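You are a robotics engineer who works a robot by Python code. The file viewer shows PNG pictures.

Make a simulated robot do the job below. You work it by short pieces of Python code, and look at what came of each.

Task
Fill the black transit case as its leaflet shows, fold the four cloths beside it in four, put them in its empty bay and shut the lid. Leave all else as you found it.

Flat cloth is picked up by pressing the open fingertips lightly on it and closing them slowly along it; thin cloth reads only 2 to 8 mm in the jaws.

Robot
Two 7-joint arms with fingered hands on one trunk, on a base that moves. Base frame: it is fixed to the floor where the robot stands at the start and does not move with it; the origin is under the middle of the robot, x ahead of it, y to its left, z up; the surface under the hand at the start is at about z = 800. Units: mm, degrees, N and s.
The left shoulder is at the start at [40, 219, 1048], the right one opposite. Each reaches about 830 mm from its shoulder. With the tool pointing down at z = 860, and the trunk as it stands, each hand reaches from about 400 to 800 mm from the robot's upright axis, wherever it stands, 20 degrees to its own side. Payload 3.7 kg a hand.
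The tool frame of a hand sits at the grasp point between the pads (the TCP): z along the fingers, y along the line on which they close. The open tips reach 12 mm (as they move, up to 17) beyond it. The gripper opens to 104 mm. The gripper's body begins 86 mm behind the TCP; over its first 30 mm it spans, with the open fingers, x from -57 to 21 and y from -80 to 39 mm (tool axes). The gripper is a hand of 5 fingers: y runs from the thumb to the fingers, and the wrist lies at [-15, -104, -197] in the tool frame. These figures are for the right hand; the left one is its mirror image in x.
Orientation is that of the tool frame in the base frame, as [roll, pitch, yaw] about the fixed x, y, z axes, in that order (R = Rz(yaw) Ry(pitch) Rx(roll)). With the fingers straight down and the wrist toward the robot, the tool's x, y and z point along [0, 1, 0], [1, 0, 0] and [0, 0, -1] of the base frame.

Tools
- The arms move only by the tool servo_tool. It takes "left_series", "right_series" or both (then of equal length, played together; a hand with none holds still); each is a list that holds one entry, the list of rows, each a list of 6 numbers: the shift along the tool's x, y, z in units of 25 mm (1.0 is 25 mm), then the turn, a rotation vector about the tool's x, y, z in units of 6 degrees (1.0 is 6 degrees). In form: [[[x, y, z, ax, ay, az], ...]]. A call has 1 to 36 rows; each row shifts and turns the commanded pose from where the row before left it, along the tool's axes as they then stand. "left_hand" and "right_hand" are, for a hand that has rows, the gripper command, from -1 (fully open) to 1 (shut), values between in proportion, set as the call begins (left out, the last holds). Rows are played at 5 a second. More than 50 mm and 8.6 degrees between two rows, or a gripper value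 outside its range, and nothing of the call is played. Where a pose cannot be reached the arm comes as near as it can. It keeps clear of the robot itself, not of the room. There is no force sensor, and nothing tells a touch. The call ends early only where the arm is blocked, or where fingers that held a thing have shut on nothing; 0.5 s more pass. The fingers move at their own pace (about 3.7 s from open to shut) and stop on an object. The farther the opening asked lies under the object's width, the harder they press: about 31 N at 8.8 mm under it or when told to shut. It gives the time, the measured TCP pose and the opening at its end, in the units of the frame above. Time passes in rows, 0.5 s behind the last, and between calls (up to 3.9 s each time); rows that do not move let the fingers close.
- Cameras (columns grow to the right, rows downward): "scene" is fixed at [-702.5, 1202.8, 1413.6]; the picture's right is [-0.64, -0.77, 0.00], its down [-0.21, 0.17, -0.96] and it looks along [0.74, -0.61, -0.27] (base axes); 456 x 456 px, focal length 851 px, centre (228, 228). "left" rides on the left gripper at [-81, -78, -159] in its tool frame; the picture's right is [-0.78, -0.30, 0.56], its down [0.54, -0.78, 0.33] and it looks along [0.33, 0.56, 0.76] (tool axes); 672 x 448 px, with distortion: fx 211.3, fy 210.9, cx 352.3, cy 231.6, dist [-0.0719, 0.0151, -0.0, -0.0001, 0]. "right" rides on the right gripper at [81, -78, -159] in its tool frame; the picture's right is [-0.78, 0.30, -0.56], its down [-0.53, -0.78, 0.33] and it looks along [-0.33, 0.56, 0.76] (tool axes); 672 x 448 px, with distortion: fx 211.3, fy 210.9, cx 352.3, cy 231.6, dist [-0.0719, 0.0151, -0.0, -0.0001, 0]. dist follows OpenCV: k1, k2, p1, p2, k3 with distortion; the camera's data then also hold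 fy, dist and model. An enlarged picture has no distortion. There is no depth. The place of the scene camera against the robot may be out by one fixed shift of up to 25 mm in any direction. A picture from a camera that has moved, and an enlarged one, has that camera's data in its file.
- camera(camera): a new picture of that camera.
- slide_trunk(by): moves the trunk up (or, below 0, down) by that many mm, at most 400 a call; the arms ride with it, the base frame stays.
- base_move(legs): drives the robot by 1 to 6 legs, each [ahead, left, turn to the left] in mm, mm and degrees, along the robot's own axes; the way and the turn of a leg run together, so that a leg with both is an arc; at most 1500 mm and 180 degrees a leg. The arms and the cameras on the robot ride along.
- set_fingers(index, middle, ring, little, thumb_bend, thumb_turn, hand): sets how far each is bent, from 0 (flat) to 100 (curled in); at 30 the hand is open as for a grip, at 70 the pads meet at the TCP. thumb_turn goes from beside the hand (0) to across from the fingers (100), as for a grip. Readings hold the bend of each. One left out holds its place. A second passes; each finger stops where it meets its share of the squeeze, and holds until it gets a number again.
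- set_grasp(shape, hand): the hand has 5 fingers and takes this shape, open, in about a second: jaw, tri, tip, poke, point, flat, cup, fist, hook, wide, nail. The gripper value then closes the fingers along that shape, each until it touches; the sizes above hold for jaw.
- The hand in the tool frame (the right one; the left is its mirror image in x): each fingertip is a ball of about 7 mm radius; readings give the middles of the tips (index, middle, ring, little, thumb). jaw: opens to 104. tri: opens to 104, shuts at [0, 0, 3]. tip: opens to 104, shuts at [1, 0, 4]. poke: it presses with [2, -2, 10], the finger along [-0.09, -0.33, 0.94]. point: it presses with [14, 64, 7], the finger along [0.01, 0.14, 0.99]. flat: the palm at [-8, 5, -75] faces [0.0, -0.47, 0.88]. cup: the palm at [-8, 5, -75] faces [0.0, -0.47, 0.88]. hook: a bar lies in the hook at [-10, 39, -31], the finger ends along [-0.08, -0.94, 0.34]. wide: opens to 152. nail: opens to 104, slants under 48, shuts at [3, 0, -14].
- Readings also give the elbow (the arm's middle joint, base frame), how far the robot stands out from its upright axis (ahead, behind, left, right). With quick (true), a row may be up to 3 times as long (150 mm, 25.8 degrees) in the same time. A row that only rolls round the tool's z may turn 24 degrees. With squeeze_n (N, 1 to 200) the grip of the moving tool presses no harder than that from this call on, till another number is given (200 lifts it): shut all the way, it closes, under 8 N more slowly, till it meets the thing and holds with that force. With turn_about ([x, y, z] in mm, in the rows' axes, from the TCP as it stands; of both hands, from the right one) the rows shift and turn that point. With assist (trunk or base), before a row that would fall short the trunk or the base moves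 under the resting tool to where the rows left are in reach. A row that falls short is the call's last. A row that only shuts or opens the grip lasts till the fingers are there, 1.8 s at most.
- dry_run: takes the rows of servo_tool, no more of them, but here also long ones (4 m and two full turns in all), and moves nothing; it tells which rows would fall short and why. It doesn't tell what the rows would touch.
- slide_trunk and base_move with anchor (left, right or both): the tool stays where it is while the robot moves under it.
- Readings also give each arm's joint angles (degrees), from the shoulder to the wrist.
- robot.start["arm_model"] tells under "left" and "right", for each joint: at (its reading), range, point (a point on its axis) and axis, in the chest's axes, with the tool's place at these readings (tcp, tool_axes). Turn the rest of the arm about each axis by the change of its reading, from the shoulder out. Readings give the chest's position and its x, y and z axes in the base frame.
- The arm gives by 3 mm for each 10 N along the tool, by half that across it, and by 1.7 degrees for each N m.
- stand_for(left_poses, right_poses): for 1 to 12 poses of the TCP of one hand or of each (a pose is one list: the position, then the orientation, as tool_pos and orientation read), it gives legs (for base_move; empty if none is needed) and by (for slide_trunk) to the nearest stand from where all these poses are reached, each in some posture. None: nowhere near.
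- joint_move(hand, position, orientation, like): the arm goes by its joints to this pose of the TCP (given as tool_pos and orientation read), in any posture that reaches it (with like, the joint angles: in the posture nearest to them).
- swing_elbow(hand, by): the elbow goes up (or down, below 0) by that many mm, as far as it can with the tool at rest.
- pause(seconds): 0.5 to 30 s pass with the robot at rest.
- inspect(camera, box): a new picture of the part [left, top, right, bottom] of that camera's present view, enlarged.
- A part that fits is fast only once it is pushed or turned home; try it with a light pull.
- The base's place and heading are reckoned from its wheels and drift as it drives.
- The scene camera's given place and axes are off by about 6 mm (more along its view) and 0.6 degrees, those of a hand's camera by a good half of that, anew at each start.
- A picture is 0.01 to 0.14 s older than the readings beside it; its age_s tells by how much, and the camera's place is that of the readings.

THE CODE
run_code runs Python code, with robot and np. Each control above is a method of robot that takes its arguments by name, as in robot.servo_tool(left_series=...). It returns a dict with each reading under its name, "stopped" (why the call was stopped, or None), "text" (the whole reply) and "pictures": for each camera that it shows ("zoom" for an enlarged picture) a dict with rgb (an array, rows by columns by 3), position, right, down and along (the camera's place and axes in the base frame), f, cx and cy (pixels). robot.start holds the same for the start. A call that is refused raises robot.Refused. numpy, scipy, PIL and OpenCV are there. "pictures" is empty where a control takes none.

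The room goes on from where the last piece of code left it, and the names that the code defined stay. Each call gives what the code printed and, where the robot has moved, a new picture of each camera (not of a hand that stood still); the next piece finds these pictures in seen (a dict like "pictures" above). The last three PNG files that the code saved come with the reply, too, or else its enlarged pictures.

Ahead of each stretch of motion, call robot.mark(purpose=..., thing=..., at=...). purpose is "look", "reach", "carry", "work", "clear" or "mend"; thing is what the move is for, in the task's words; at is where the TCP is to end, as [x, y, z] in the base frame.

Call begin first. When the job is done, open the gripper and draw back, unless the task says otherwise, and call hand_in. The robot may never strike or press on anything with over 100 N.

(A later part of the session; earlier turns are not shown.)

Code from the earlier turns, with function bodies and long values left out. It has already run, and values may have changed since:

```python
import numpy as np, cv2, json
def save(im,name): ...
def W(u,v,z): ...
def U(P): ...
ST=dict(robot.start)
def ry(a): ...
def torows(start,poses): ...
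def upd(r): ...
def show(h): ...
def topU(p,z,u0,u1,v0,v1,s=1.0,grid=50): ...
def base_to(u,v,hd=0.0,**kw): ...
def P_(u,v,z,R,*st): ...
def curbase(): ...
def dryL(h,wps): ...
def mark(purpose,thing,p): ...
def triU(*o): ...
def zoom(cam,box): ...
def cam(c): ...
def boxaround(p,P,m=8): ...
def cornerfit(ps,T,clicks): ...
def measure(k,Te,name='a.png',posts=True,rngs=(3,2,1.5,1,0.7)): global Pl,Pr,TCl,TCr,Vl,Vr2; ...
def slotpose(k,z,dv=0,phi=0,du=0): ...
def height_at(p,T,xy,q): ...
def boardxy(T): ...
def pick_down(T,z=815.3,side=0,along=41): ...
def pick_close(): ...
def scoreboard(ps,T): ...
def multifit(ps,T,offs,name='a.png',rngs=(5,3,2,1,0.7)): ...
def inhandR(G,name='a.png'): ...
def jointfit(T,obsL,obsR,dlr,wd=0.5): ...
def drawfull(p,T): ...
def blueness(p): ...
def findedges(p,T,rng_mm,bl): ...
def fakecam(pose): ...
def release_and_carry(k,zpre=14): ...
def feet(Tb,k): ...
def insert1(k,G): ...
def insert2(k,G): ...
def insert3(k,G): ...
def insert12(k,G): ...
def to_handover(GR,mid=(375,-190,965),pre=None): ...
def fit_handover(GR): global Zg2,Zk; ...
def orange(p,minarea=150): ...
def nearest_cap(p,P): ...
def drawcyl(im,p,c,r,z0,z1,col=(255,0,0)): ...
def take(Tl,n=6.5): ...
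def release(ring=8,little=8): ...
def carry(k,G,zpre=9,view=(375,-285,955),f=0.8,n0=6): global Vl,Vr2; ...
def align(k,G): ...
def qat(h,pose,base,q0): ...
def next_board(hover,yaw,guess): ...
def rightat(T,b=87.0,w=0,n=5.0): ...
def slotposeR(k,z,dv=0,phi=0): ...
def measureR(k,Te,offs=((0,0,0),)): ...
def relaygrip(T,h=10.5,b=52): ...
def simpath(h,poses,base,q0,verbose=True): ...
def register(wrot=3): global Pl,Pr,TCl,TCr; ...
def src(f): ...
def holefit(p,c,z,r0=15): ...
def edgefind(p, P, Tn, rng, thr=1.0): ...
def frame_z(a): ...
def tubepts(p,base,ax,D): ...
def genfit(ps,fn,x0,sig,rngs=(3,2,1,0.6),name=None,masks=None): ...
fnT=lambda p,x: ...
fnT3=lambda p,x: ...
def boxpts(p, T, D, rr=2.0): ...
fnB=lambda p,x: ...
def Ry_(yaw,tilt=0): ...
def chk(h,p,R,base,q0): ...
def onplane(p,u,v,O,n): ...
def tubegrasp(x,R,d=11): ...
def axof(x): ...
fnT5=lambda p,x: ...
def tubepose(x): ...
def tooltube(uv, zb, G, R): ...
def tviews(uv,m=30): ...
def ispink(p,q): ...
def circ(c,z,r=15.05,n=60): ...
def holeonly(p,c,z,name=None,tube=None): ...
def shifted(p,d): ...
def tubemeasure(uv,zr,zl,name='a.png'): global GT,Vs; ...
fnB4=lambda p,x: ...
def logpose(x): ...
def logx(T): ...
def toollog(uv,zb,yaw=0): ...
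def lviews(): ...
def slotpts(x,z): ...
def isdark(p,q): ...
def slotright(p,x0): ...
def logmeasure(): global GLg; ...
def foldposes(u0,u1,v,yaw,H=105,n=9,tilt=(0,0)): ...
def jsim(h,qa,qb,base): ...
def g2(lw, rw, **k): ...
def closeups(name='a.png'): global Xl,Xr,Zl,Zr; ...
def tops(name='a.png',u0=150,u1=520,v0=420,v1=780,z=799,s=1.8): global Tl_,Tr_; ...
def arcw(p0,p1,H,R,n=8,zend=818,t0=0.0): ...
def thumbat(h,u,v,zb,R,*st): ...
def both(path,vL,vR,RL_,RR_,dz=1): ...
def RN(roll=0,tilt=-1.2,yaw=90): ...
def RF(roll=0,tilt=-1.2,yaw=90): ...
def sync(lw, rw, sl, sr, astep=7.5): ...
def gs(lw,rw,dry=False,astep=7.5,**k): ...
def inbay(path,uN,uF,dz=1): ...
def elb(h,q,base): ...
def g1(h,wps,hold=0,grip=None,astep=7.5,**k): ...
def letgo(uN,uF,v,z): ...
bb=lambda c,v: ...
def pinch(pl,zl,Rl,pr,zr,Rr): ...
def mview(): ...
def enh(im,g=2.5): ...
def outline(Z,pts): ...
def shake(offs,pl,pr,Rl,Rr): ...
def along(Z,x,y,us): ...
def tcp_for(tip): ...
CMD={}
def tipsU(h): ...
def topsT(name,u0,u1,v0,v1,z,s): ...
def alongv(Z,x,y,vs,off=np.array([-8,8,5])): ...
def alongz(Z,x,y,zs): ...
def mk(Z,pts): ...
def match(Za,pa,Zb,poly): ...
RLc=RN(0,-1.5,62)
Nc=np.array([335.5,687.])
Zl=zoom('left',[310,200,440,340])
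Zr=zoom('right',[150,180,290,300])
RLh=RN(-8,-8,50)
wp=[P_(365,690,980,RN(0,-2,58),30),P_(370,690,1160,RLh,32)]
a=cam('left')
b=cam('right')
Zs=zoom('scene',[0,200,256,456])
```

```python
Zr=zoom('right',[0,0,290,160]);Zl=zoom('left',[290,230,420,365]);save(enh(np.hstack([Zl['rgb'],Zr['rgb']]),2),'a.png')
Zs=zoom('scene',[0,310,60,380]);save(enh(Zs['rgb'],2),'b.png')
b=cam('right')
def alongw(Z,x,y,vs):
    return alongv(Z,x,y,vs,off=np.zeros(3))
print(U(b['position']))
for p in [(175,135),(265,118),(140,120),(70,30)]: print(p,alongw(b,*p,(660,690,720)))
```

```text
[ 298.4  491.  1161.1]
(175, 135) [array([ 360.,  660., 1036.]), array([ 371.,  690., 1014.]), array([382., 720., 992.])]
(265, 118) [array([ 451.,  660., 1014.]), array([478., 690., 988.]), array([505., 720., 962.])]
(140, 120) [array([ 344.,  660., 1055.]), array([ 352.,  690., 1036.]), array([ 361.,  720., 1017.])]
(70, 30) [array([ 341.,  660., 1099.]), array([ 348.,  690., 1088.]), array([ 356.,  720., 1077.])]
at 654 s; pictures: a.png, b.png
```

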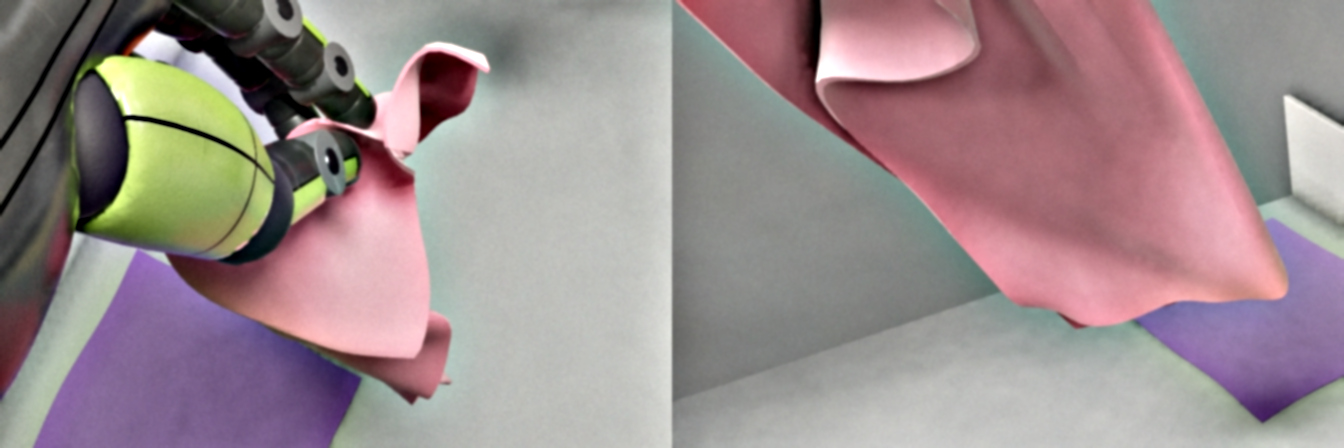

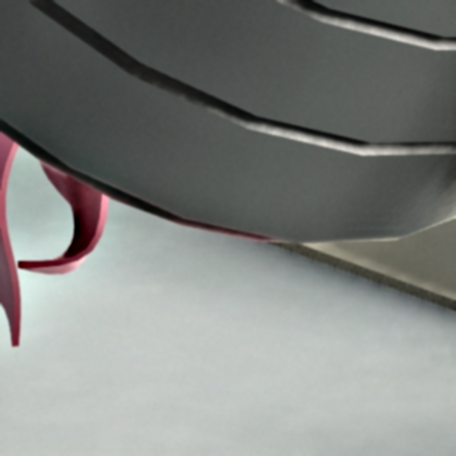

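```python
RRv=Ry_(5,0)@ry(58)
g1('right',[P_(370,470,1010,RRv,20)])
def shake1(h,offs,p,R):
    L=[P_(*(np.array(p)+o),R) for o in offs]
    r=upd(robot.servo_tool(**{h+'_series':[torows(CMD[h],L)]},quick=True));CMD[h]=L[-1];print(r['stopped']);show(h)
offs=[np.array(o,float) for o in [(0,25,40),(0,-25,-50),(0,0,0),(0,30,40),(0,-25,-55),(0,0,0),(-30,0,40),(25,0,-55),(0,0,0)]+[(0,0,0)]*8]
shake1('left',offs,(370,690,1160),RLh)
Zr=cam('right');Zl=zoom('left',[290,220,440,375]);save(enh(np.hstack([Zl['rgb'],Zr['rgb']]),1.5),'a.png')
```

```text
right uvz [ 370.   469.2 1009.6] eul [180.  -58.1  95.1] gap 30.2 q [97.6, 59.3, -87.1, 124.3, 71.0, -34.6, 99.8] elbow [ 163.2   18.  1071.1] t 656.3
  err [ 0.  -0.8 -0.4] 0.1
None
left uvz [ 370.3  690.1 1158.7] eul [172.1   8.1  40.1] gap 0.0 q [131.9, 46.6, -99.1, 78.5, 134.7, -75.2, -13.8] elbow [  84.   932.3 1199. ] t 659.9
at 660 s; pictures: scene, right, a.png
```

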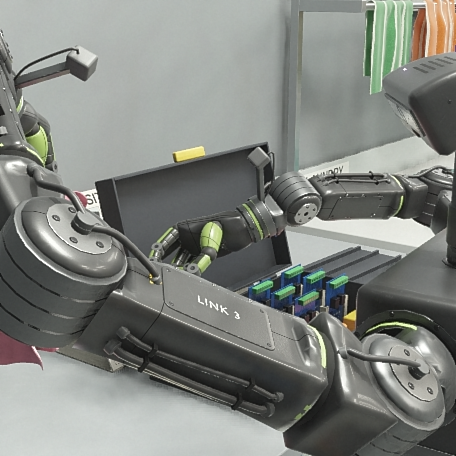

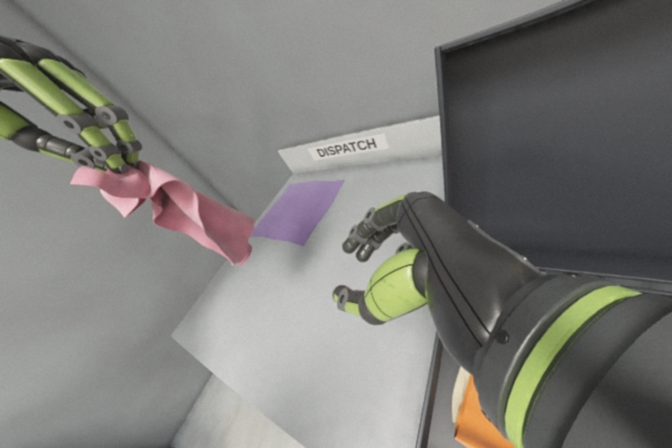

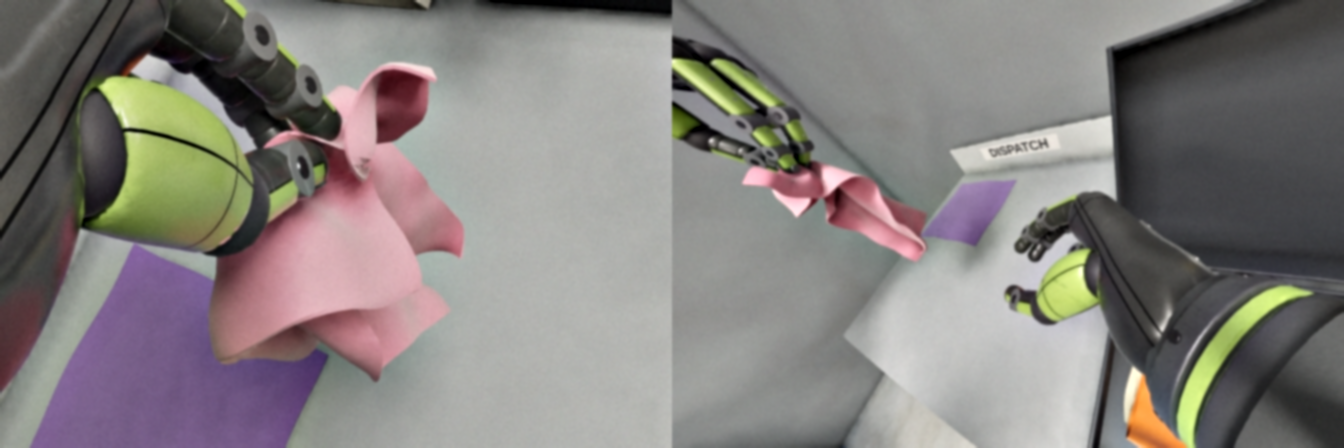

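```python
Zr=zoom('right',[55,130,290,300]);Zl=zoom('left',[290,220,440,375]);save(enh(np.hstack([Zl['rgb'],Zr['rgb']]),1.8),'a.png')
Zs=zoom('scene',[0,300,100,400]);save(enh(Zs['rgb'],2),'b.png')
b=cam('right');print(U(b['position']))
for p in [(240,262),(252,225),(125,216),(160,220)]: print(p,alongw(b,*p,(660,690,720)))
```

```text
[ 299.5  372.2 1162.4]
(240, 262) [array([357., 660., 990.]), array([363., 690., 972.]), array([369., 720., 954.])]
(252, 225) [array([ 409.,  660., 1011.]), array([421., 690., 995.]), array([432., 720., 979.])]
(125, 216) [array([ 326.,  660., 1121.]), array([ 329.,  690., 1117.]), array([ 332.,  720., 1113.])]
(160, 220) [array([ 342.,  660., 1098.]), array([ 346.,  690., 1091.]), array([ 350.,  720., 1085.])]
at 663 s; pictures: a.png, b.png
```

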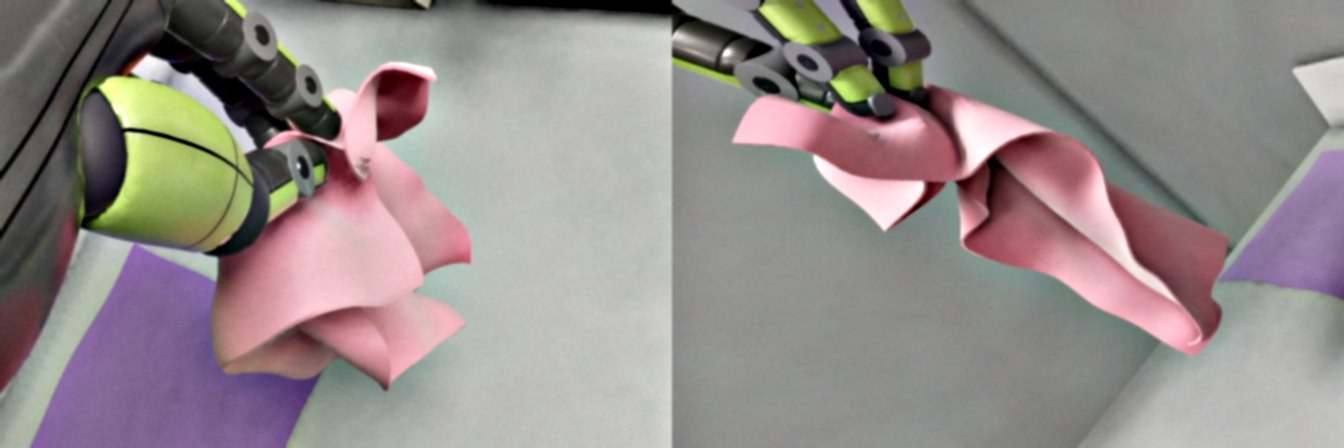

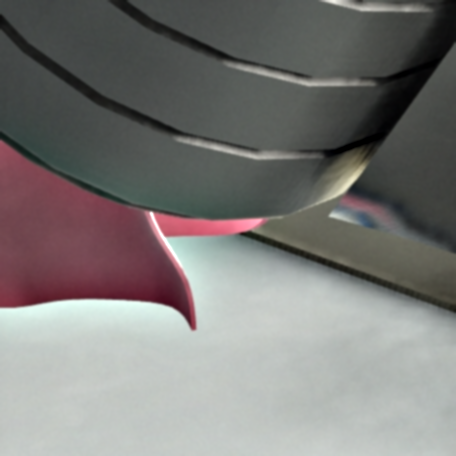

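```python
Zc=dict(Zs);Zc['position']=Zs['position']+W(5,7,-3)
for n,p in [('a',(465,323)),('b',(388,390)),('c',(470,262)),('d',(215,370)),('e',(420,285))]:
    print(n,'scene',triU((Zl,*p),(Zc,193,330)),triU((Zl,*p),(Zc,262,220)))
    print('   right',[triU((Zl,*p),(Zr,*q)) for q in [(523,352),(555,240),(213,232),(545,310)]])
```

```text
a scene (array([362.3, 715.5, 957.3]), [0.8, 0.8]) (array([346.7, 712. , 992.9]), [7.7, 7.7])
   right [(array([362.9, 716. , 954. ]), [0.9, 0.9]), (array([393.4, 708. , 985.6]), [38.2, 38.2]), (array([ 324.5,  720.6, 1109.9]), [5.6, 5.6]), (array([378.2, 714.5, 957.6]), [14.9, 14.9])]
b scene (array([363.9, 745.2, 976. ]), [26.4, 26.4]) (array([ 347.2,  739.2, 1010.9]), [30.5, 30.5])
   right [(array([386. , 765.7, 929.9]), [16.3, 16.3]), (array([423.2, 759.1, 959.3]), [29.5, 29.5]), (array([ 334.3,  748.6, 1108. ]), [2.1, 2.1]), (array([405.4, 767. , 929.5]), [1.8, 1.8])]
c scene (array([380.2, 688.4, 941.3]), [8.5, 8.5]) (array([362.9, 687.1, 978.8]), [0.4, 0.4])
   right [(array([360.3, 686.3, 972.9]), [3.9, 3.9]), (array([389.4, 681.3, 998.7]), [32.2, 32.2]), (array([ 325. ,  702.8, 1113. ]), [3.5, 3.5]), (array([374.6, 685.3, 975.5]), [10.5, 10.5])]
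d scene (array([ 397.3,  754.9, 1004.5]), [69.0, 69.0]) (array([ 374.7,  748.1, 1038.7]), [68.1, 68.1])
   right [(array([422.8, 778.6, 963.2]), [66.4, 66.4]), (array([485.2, 801.3, 954.4]), [18.5, 18.5]), (array([ 357.3,  763.9, 1121.5]), [28.8, 28.8]), (array([452.2, 792. , 947.8]), [49.7, 49.7])]
e scene (array([391.7, 700.1, 944.3]), [8.2, 8.2]) (array([372. , 698.4, 983. ]), [14.6, 14.6])
   right [(array([374.2, 706.5, 965.2]), [15.1, 15.1]), (array([406.9, 703.2, 987.9]), [24.0, 24.0]), (array([ 331.9,  715.7, 1113.1]), [2.7, 2.7]), (array([390.5, 706.8, 965.4]), [0.2, 0.2])]
at 663 s; pictures: none, as the robot has not moved
```

```python
RLd=RN(0,0,45)
wp=[P_(435,640,1112,RN(-4,-5,48),28),P_(462,615,1055,RN(0,-2,46),24),P_(435,655,1020,RLd,26),P_(385,720,965,RLd,28),P_(330,795,890,RLd,28),P_(285,855,826,RLd,22)]
dryL('left',wp)
g1('left',wp,hold=1)
tops('a.png',u0=220,u1=560,v0=560,v1=940,z=802,s=1.7)
Zl=zoom('left',[330,60,560,320]);b=cam('right');Zr=zoom('right',boxaround(b,[W(u,v,800) for u in (260,500) for v in (620,880)],0));save(enh(np.hstack([Zl['rgb'],Zr['rgb']]),2),'b.png')
```

```text
24 every row is in reach
left uvz [284.8 855.1 824.3] eul [-179.8    0.2   44.8] gap 0.0 q [115.7, 85.9, -121.5, 111.0, 108.9, -51.5, -33.1] elbow [ -58.6 1018.3 1054. ] t 668.5
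  err [-0.2  0.1 -1.7] 0.3
at 669 s; pictures: scene, left, a.png, b.png
```

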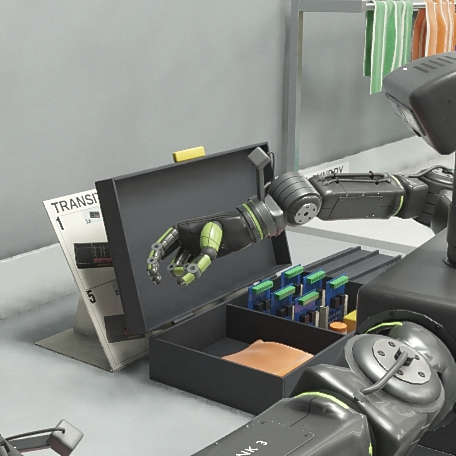

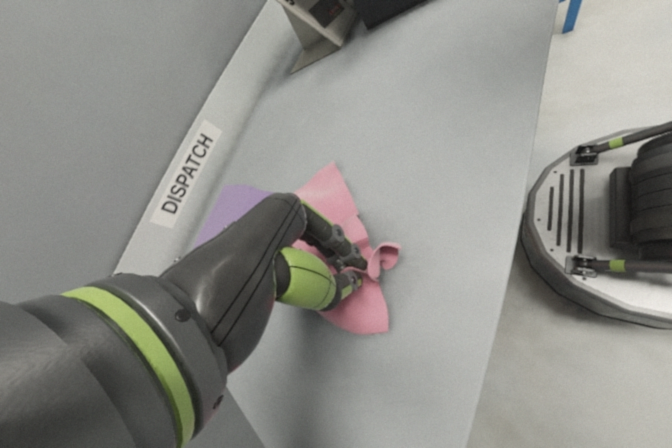

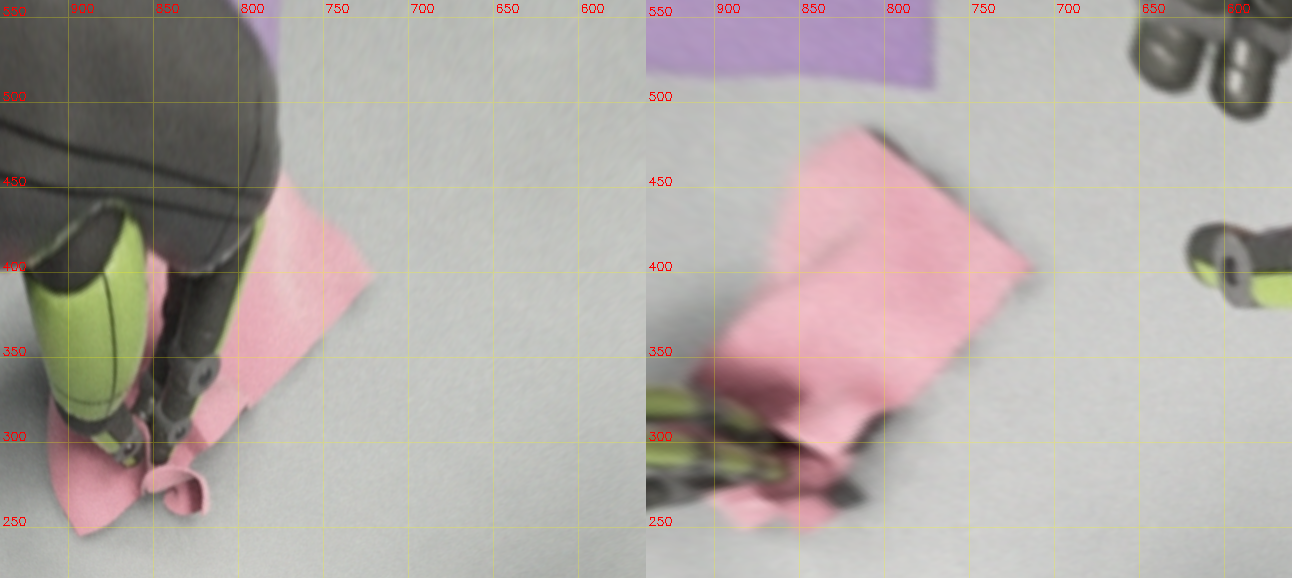

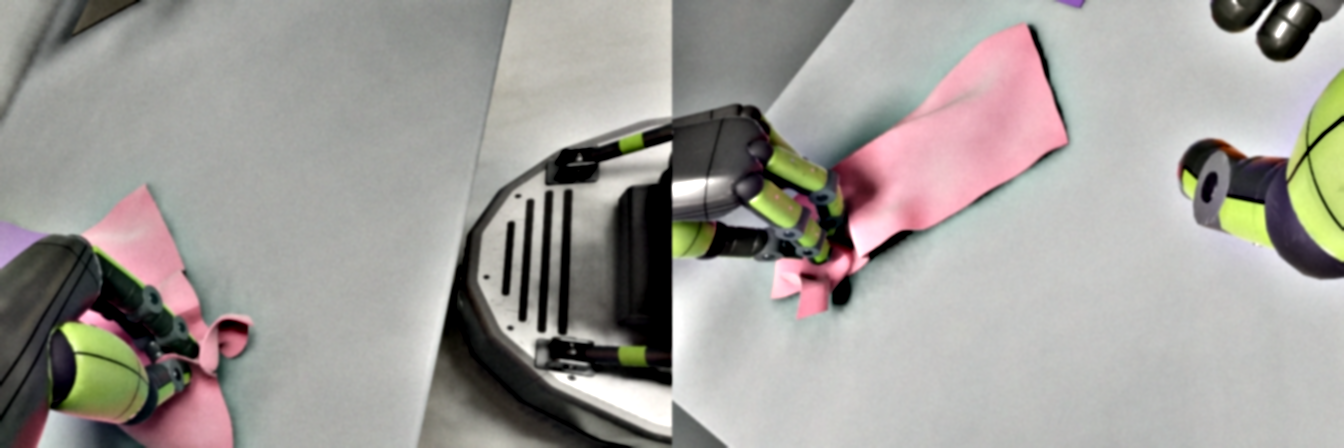

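```python
b=cam('right')
Z1=zoom('right',boxaround(b,[W(u,v,800) for u in (380,500) for v in (700,830)],0));Z2=zoom('right',boxaround(b,[W(u,v,800) for u in (290,410) for v in (700,840)],0))
Z3=zoom('left',[290,150,380,240]);Z4=zoom('left',[335,200,420,300])
save(enh(np.vstack([np.hstack([Z1['rgb'],Z2['rgb']]),np.hstack([Z3['rgb'],Z4['rgb']])]),3),'a.png')
```

```text
at 669 s; pictures: a.png
```

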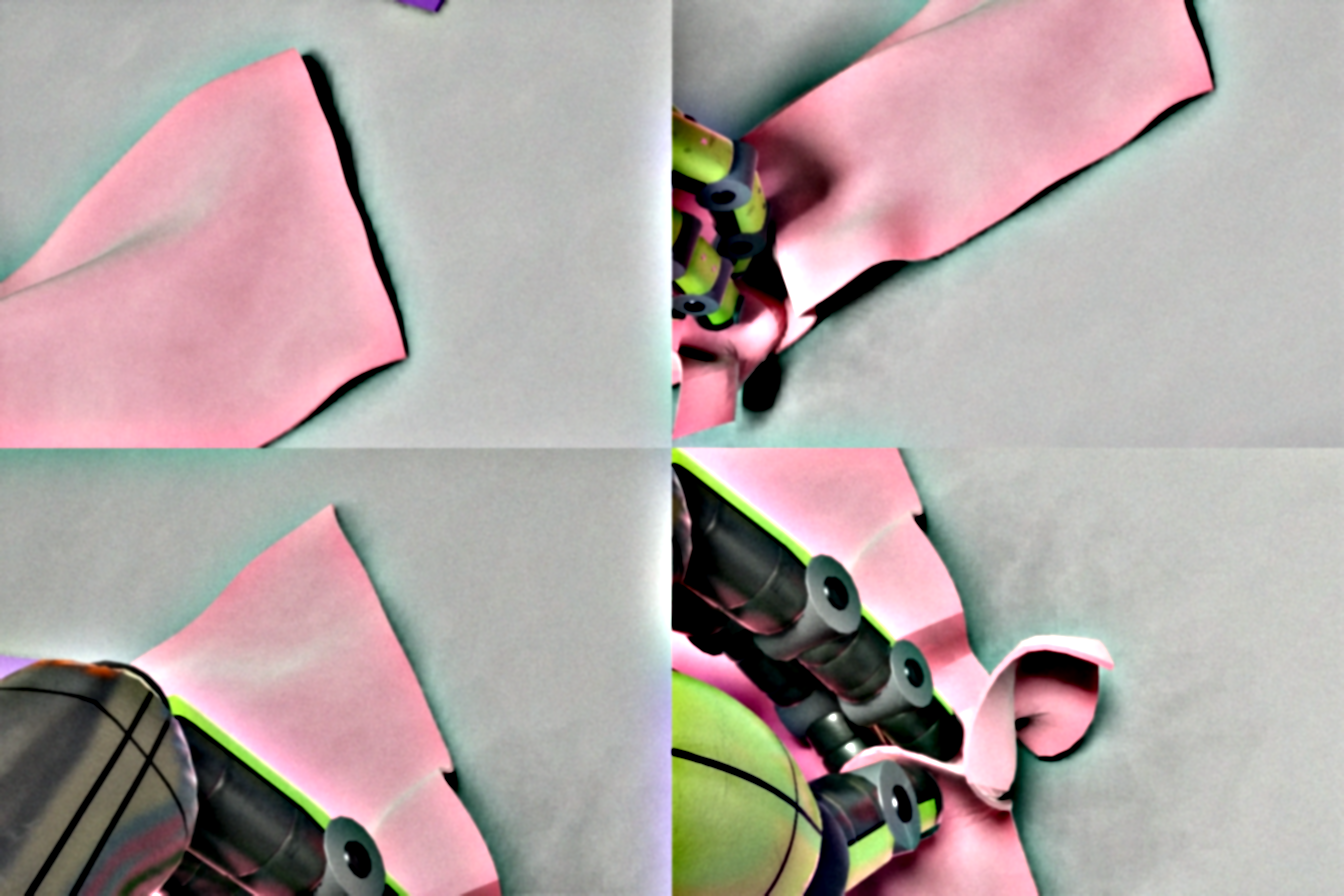

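```python
RRc=Ry_(8,0.2);Fc=np.array([400.,750.])
print(chk('right',(*Fc,810),RRc,curbase(),ST['right_joint angles']))
for b_ in [(-120,600,0),(-130,640,0),(-140,680,0)]:
    print(b_,chk('right',(*Fc,810),RRc,(*b_,1046),ST['right_joint angles']))
lw=[P_(285,855,826,RLd)]*3+[P_(285,858,850,RLd,12),P_(305,900,900,RN(0,0,35),20),P_(330,985,930,RN(-10,0,25),24)]
rw=[P_(372,475,1005,RRv)]*3+[P_(378,510,985,Ry_(6,0)@ry(48),20),P_(392,640,920,Ry_(8,0)@ry(20),26),P_(*Fc,838,RRc,22)]
gs(lw,rw,dry=True)
```

```text
(-1, array([ 79., -21., -82.,  54.,  40., -84.,  76.]))
(-120, 600, 0) (np.float64(15.0), array([  93.,   -8., -102.,   74.,   59.,  -71.,   82.]))
(-130, 640, 0) (np.float64(22.0), array([  94.,   -1., -103.,   80.,   59.,  -69.,   82.]))
(-140, 680, 0) (np.float64(28.0), array([  95.,    6., -103.,   84.,   59.,  -68.,   81.]))
19 every row is in reach
at 669 s; pictures: scene
```

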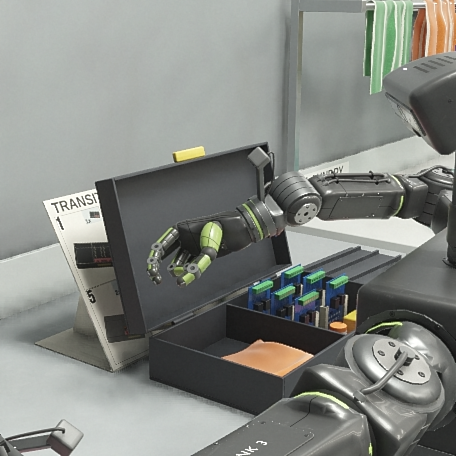

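```python
mark('mend','pink cloth',(*Fc,812))
g1('left',[P_(285,855,826,RLd)]*3+[P_(285,858,850,RLd,12),P_(300,850,915,RN(0,0,30),20)],grip=0.42)
base_to(-145,635,0);CMD={}
show('left');show('right')
wp=[P_(375,690,915,Ry_(7,0)@ry(22),26),P_(*Fc,840,RRc,20)]
dryL('right',wp)
g1('right',wp)
topsT('a.png',230,520,660,950,802,2.2)
Zr=zoom('right',[180,100,420,330]);save(enh(Zr['rgb'],3),'b.png')
```

```text
left uvz [300.2 849.9 913.9] eul [179.8   0.4  59.7] gap 30.9 q [122.5, 84.7, -111.8, 114.0, 101.4, -61.5, -6.6] elbow [ -54.5 1017.4 1065.9] t 671.5
  err [ 0.2 -0.1 -1.1] 0.5
None [-293.2, 582.4, 14.1] [-143.6  636.     0. ] [520.0, 410.0, 600.0, 540.0] [-293.3, 582.9, 1046.2]
left uvz [278.4 973.5 913.3] eul [-179.9    0.3   55.4] gap 30.9 q [122.5, 84.6, -111.7, 114.1, 100.8, -61.7, -5.9] elbow [ -61.  1168.6 1066.1] t 673.4
right uvz [ 316.7  588.5 1010.3] eul [180.  -57.9  90.5] gap 30.2 q [97.6, 59.3, -87.1, 124.2, 71.1, -34.6, 99.7] elbow [  74.4  153.4 1070.9] t 673.4
11 every row is in reach
right uvz [400.3 749.9 840.6] eul [-179.7    0.1   98. ] gap 30.2 q [99.9, -1.5, -104.7, 76.8, 66.4, -67.1, 79.3] elbow [ 208.8  444.6 1096. ] t 676.1
  err [ 0.3 -0.1  0.6] 0.1
at 676 s; pictures: scene, right, left, a.png, b.png
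```

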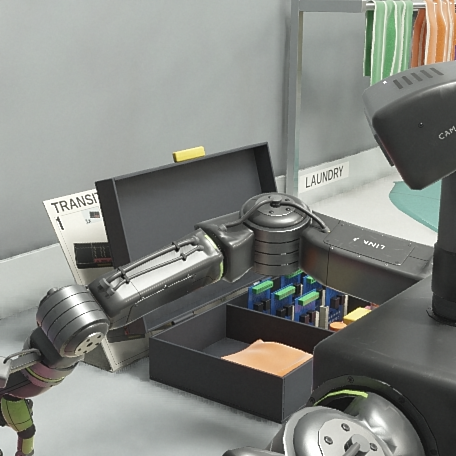

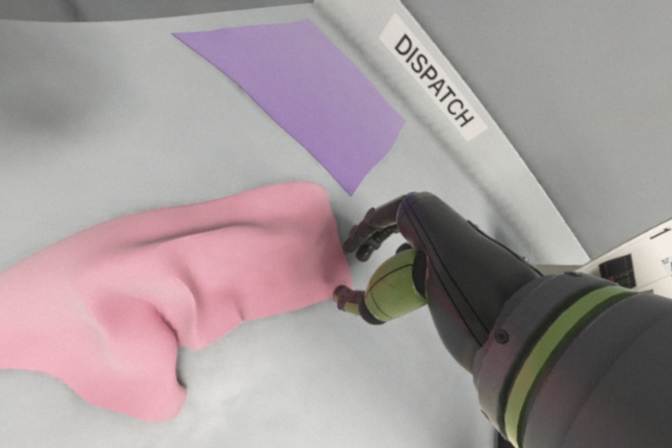

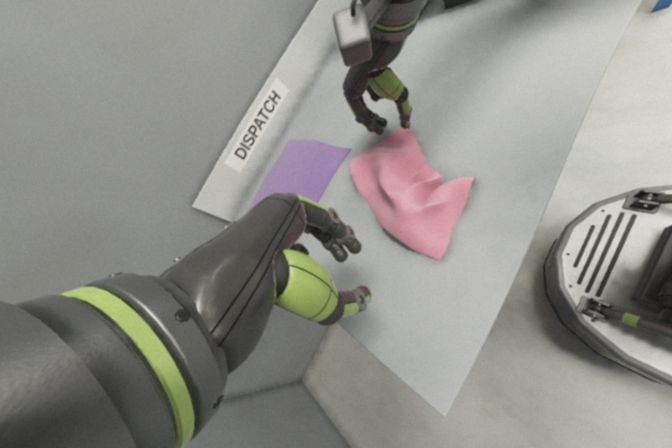

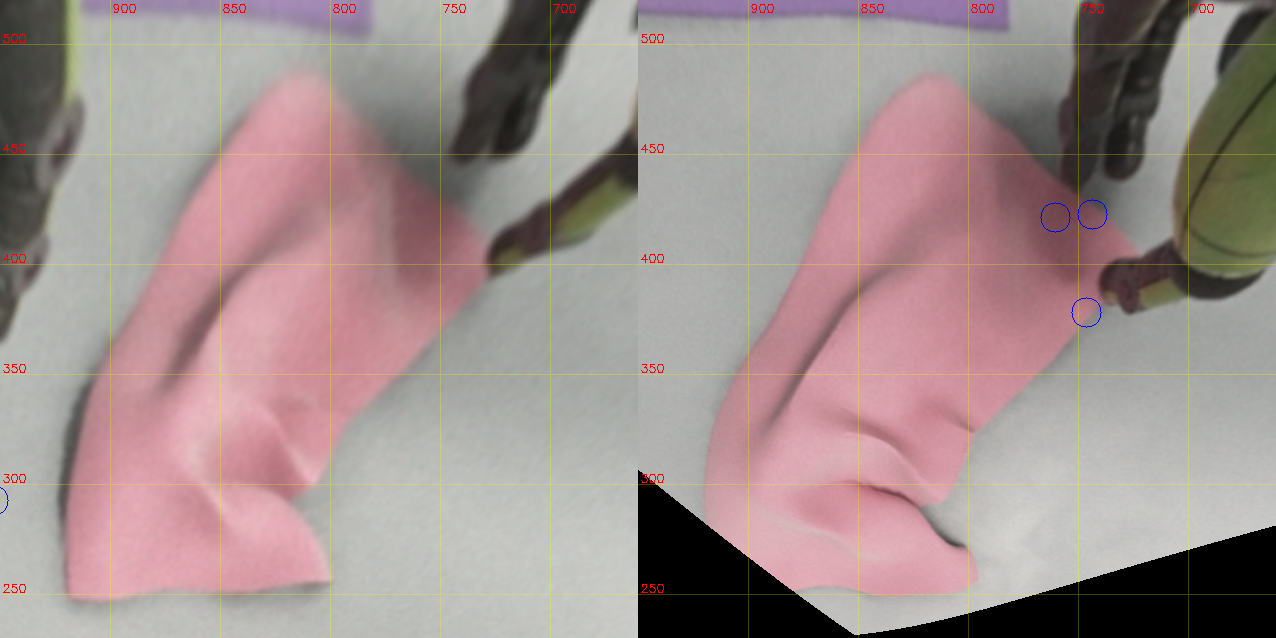

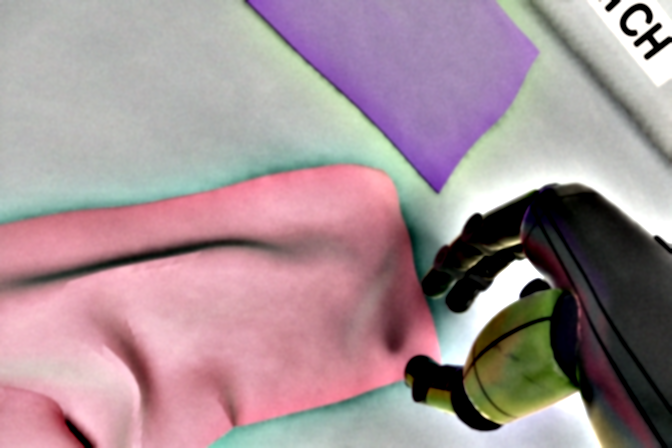

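```python
Fc=np.array([399.5,758.]);RRc=Ry_(5,0.2)
g1('right',[P_(*Fc,818,RRc,10),P_(*Fc,809.5,RRc,4)],hold=1)
print(tipsU('right'),ST['right_fingertips'])
Zr=zoom('right',[280,190,420,330]);Zl=zoom('left',[350,100,450,190]);save(enh(np.hstack([Zl['rgb'],Zr['rgb']]),2),'a.png')
```

```text
right uvz [400.5 757.8 812.6] eul [179.8   0.   95.1] gap 30.2 q [90.4, -2.8, -97.1, 74.4, 55.5, -73.7, 79.8] elbow [ 211.7  452.3 1044. ] t 677.7
  err [ 1.  -0.2  3.1] 0.4
[array([421.7, 767.1, 808.8]), array([422.6, 750.2, 809.1]), array([378. , 755. , 809.8])] [[7.4, 21.9, 3.9], [-9.5, 21.3, 3.6], [-24.9, -7.3, -54.6], [-36.4, -7.6, -62.1], [-0.8, -22.7, 2.7]]
at 678 s; pictures: scene, right, a.png
```

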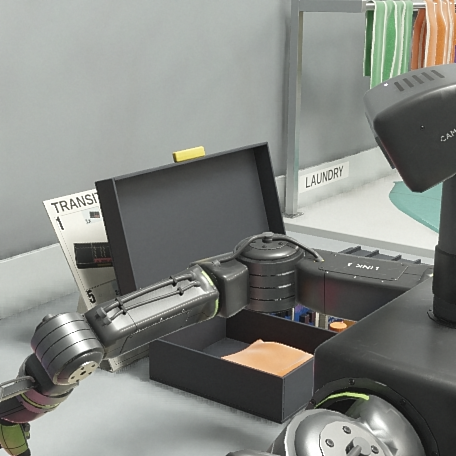

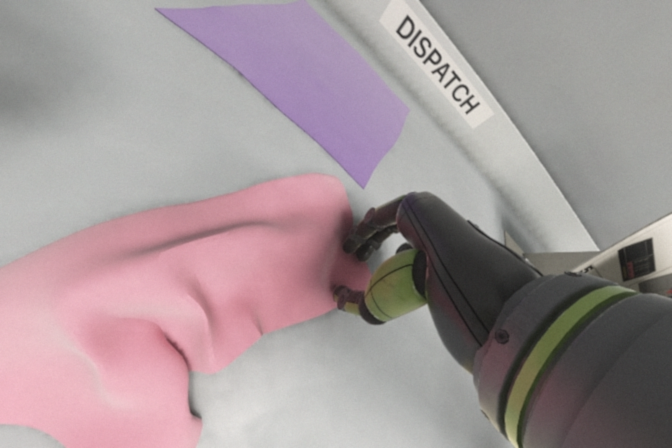

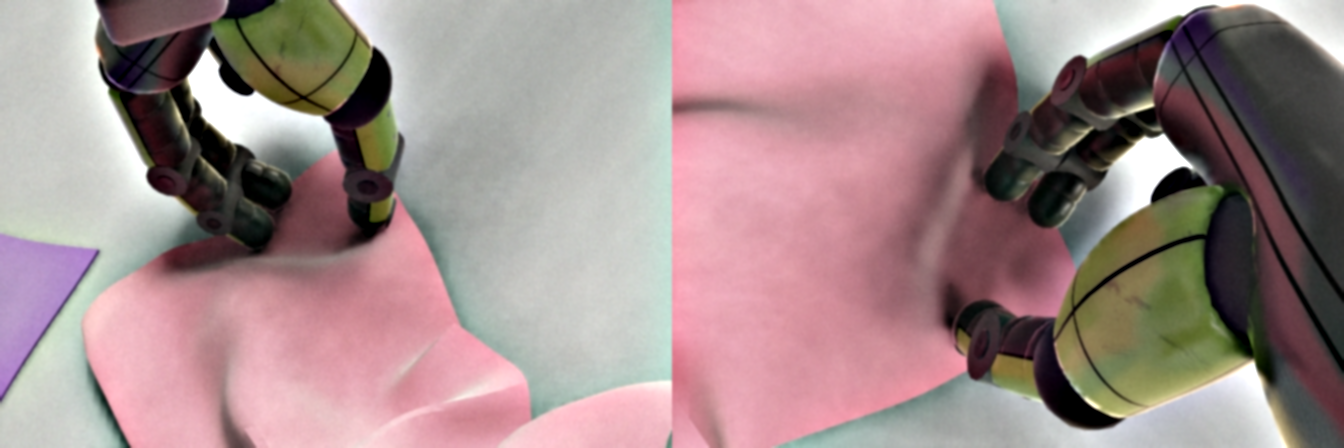

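```python
g1('right',[P_(*Fc,809.8,RRc)]*5+[P_(*Fc,811,RRc)]*5,grip=1,squeeze_n=30)
print(ST['right_fingertips'])
g1('right',[P_(398,752,850,RRc,10)])
print(ST['right_fingertips'])
Zr=zoom('right',[230,170,420,350]);Zl=zoom('left',[340,90,480,210]);save(enh(np.hstack([Zl['rgb'],Zr['rgb']]),2),'a.png')
```

```text
right uvz [400.  757.4 812.2] eul [-179.9    0.    95. ] gap 0.0 q [87.7, -2.6, -93.7, 74.2, 52.7, -75.9, 78.0] elbow [ 211.4  451.3 1033. ] t 681.7
  err [ 0.5 -0.6  1.2] 0.1
[[9.2, -0.9, 4.4], [-8.6, -2.1, 3.9], [-25.8, -3.5, -65.5], [-36.6, -5.8, -69.3], [-0.1, -1.9, 2.7]]
right uvz [398.4 751.3 850.5] eul [-179.8    0.1   95. ] gap 0.0 q [90.9, -1.1, -90.6, 76.4, 55.3, -79.3, 76.3] elbow [ 212.8  443.8 1050.9] t 683.0
  err [ 0.4 -0.7  0.5] 0.1
[[9.2, 3.9, 5.4], [-8.8, -0.2, 2.8], [-25.0, -5.4, -60.6], [-35.7, -7.3, -67.7], [0.7, -1.7, 4.0]]
at 683 s; pictures: scene, right, a.png
```

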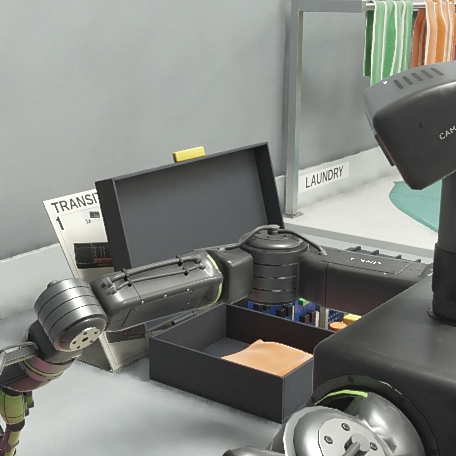

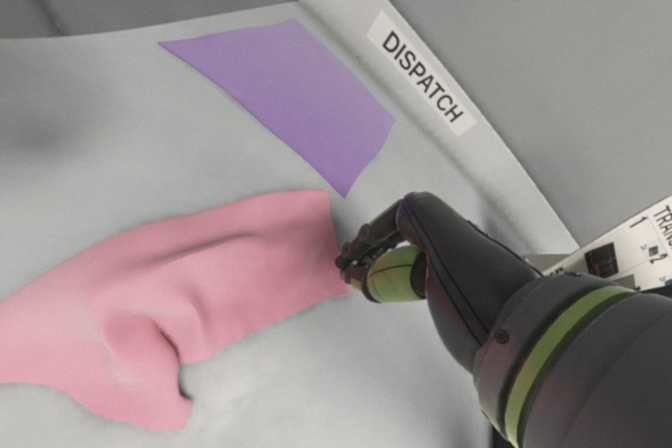

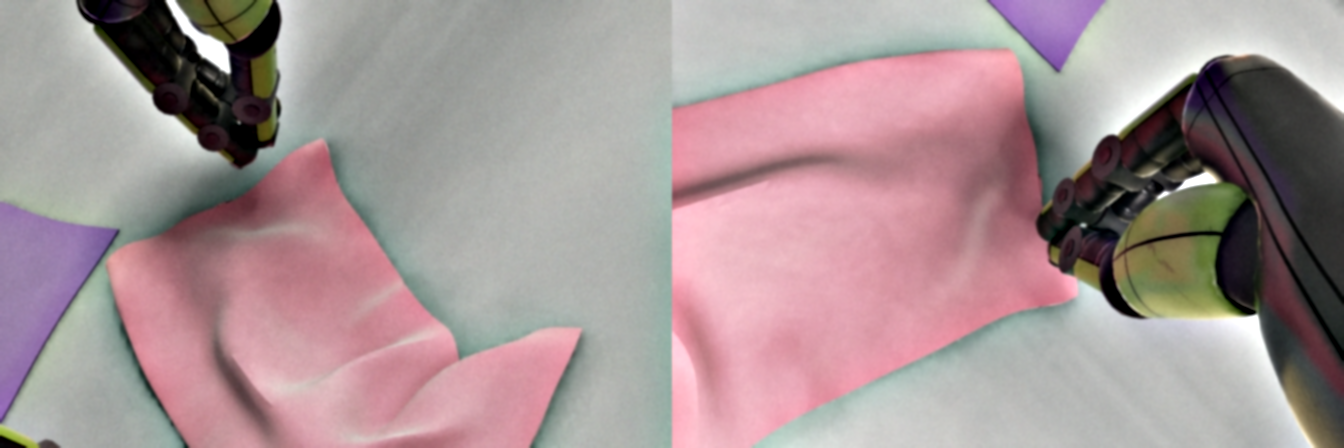

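```python
RRc=Ry_(3,-0.9)
g1('right',[P_(399,762,842,RRc,4)]+[P_(399,762,842,RRc)]*4,grip=0.15)
print(tipsU('right'),ST['right_fingertips'])
Zr=zoom('right',[230,150,400,340]);Zl=zoom('left',[345,110,450,210])
ims=[]
for Z in (Zl,Zr):
    im=enh(topU(Z,801,330,490,690,850,4),2).copy()
    for t in tipsU('right'): cv2.circle(im,(int((850-t[1])*4),int((490-t[0])*4)),28,(0,0,255),1)
    ims.append(im)
save(np.hstack(ims),'a.png')
```

```text
right uvz [399.5 761.8 842.3] eul [179.2  -0.2  92.9] gap 44.2 q [90.0, -3.4, -91.4, 74.5, 53.3, -79.7, 79.2] elbow [ 211.6  456.5 1046. ] t 685.1
  err [ 0.5 -0.2  0.3] 0.2
[array([428.2, 771.8, 838.8]), array([429.6, 754.6, 838.7]), array([369.5, 760.5, 838.5])] [[8.5, 29.2, 3.9], [-8.7, 29.7, 4.0], [-25.4, -6.7, -55.6], [-37.0, -8.0, -61.8], [0.2, -30.0, 3.4]]
at 685 s; pictures: scene, right, a.png
```

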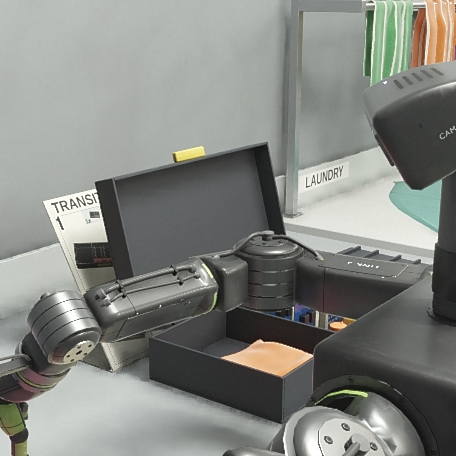

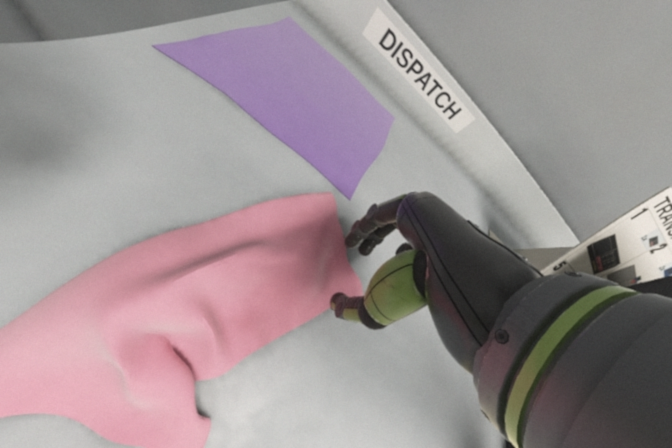

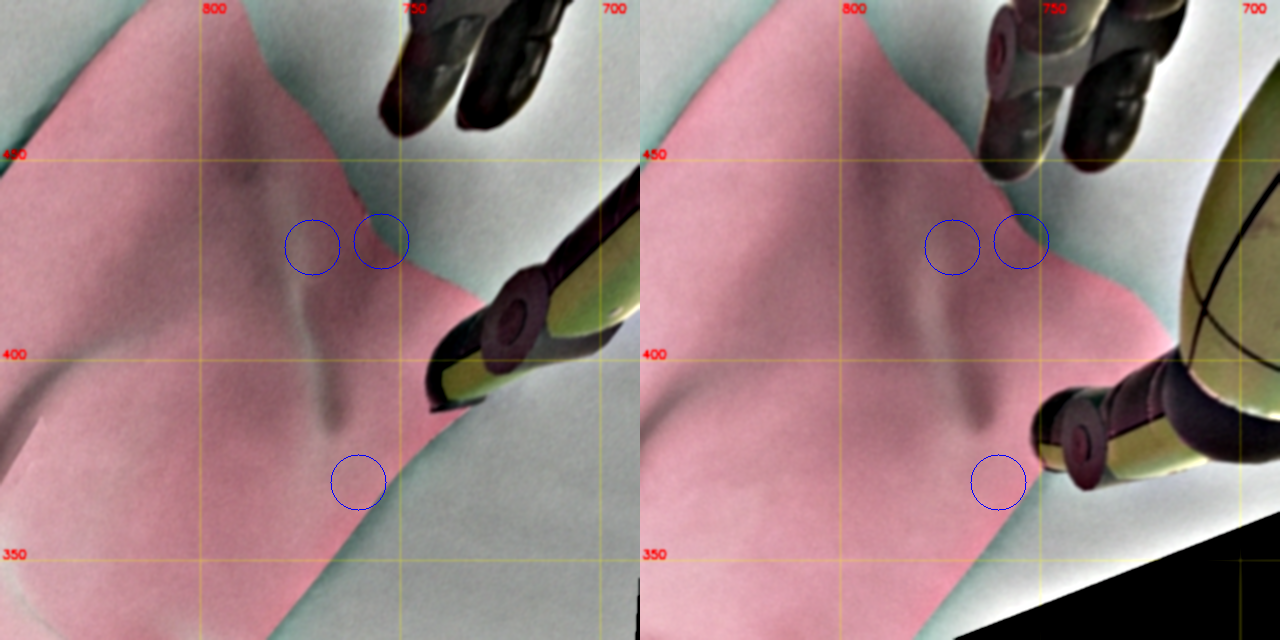

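```python
RRc=Ry_(4,-0.9);Fc=np.array([397.8,763.5])
g1('right',[P_(*Fc,818,RRc,8),P_(*Fc,809,RRc,4)],grip=0.23,hold=1)
print(tipsU('right'))
Zr=zoom('right',[280,190,420,330]);Zl=zoom('left',[350,100,450,190]);A_=enh(np.hstack([Zl['rgb'],Zr['rgb']]),2)
g1('right',[P_(*Fc,809,RRc)]*4,grip=0.7,squeeze_n=30)
print(ST['right_fingertips'])
Zr=zoom('right',[280,190,420,330]);Zl=zoom('left',[350,100,450,190]);save(np.vstack([A_,enh(np.hstack([Zl['rgb'],Zr['rgb']]),2)]),'a.png')
```

```text
right uvz [398.6 763.4 811.9] eul [178.9  -0.1  93.9] gap 39.8 q [86.8, -3.6, -93.1, 74.2, 50.2, -77.2, 79.8] elbow [ 210.8  456.7 1028.1] t 686.9
  err [ 0.8 -0.1  2.9] 0.2
[array([425.5, 773.4, 807.8]), array([426.2, 756.2, 808.4]), array([370.4, 761.9, 808.2])]
right uvz [398.6 763.1 811.1] eul [179.   -0.1  93.9] gap 8.3 q [86.8, -3.6, -93.1, 74.1, 50.3, -77.2, 79.8] elbow [ 210.8  456.7 1028.1] t 688.6
  err [ 0.8 -0.4  2.1] 0.2
[[7.6, 7.9, 2.9], [-8.9, 9.0, 3.6], [-24.9, -5.9, -64.3], [-36.0, -6.7, -69.6], [2.2, -4.8, 1.3]]
at 689 s; pictures: scene, right, a.png
```

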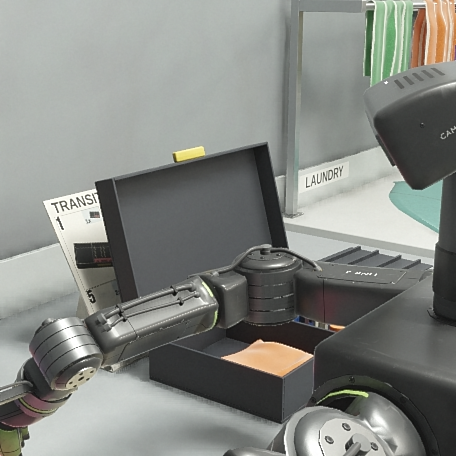

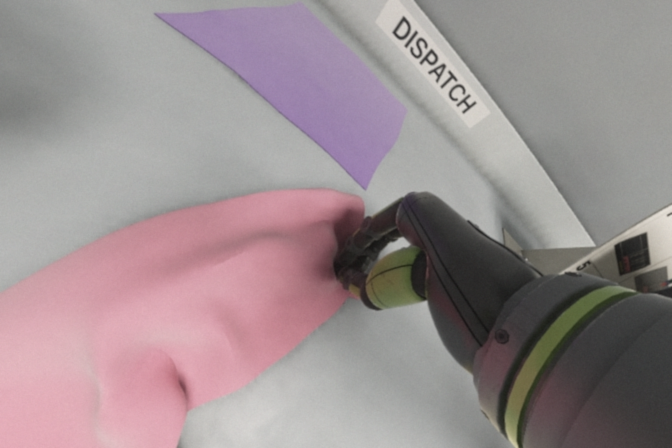

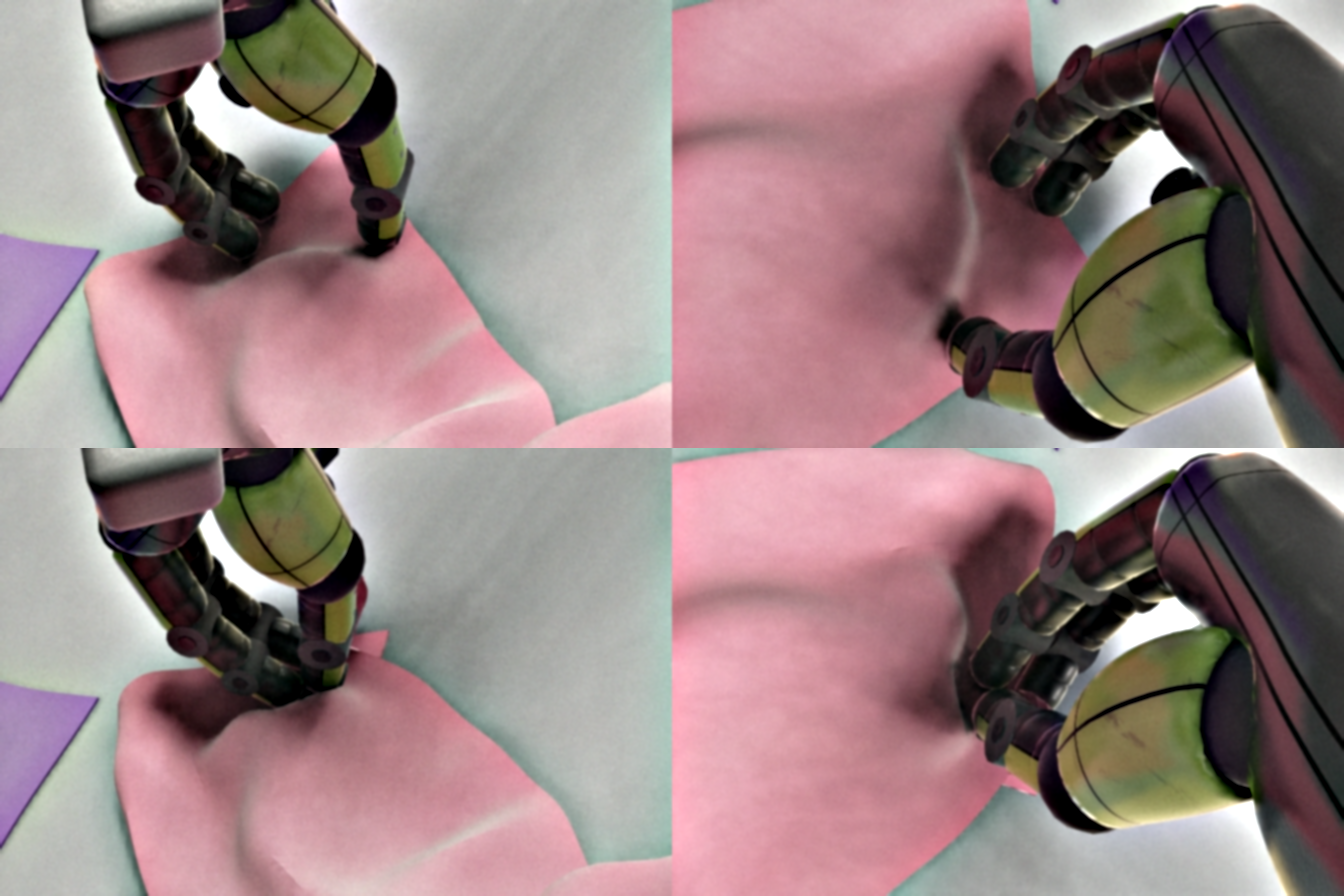

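```python
g1('right',[P_(*Fc,809.3,RRc)]*4,grip=1,squeeze_n=30)
print(ST['right_fingertips'])
g1('right',[P_(398,757,845,RRc,9)])
print(ST['right_fingertips'])
Zr=zoom('right',[250,170,420,350]);Zl=zoom('left',[340,90,470,200]);save(enh(np.hstack([Zl['rgb'],Zr['rgb']]),2),'a.png')
```

```text
right uvz [398.1 764.1 811.3] eul [179.1  -0.2  94. ] gap 2.1 q [86.7, -3.6, -93.1, 74.1, 50.4, -77.1, 79.7] elbow [ 210.8  456.7 1028.1] t 690.3
  err [0.3 0.6 2. ] 0.2
[[7.4, 5.8, 3.0], [-10.0, 5.7, 2.5], [-26.4, -4.2, -64.3], [-37.6, -5.1, -70.1], [1.4, 0.4, -0.7]]
right uvz [399.3 756.3 845. ] eul [179.3  -0.1  93.9] gap 1.4 q [91.0, -2.1, -91.6, 75.9, 54.5, -79.2, 78.4] elbow [ 212.9  448.7 1049. ] t 691.8
  err [ 1.3 -0.7  0. ] 0.2
[[8.7, 5.6, 3.2], [-10.1, 6.1, 2.8], [-26.4, -4.2, -64.3], [-37.6, -5.1, -70.1], [1.1, 2.8, -0.9]]
at 692 s; pictures: scene, right, a.png
```

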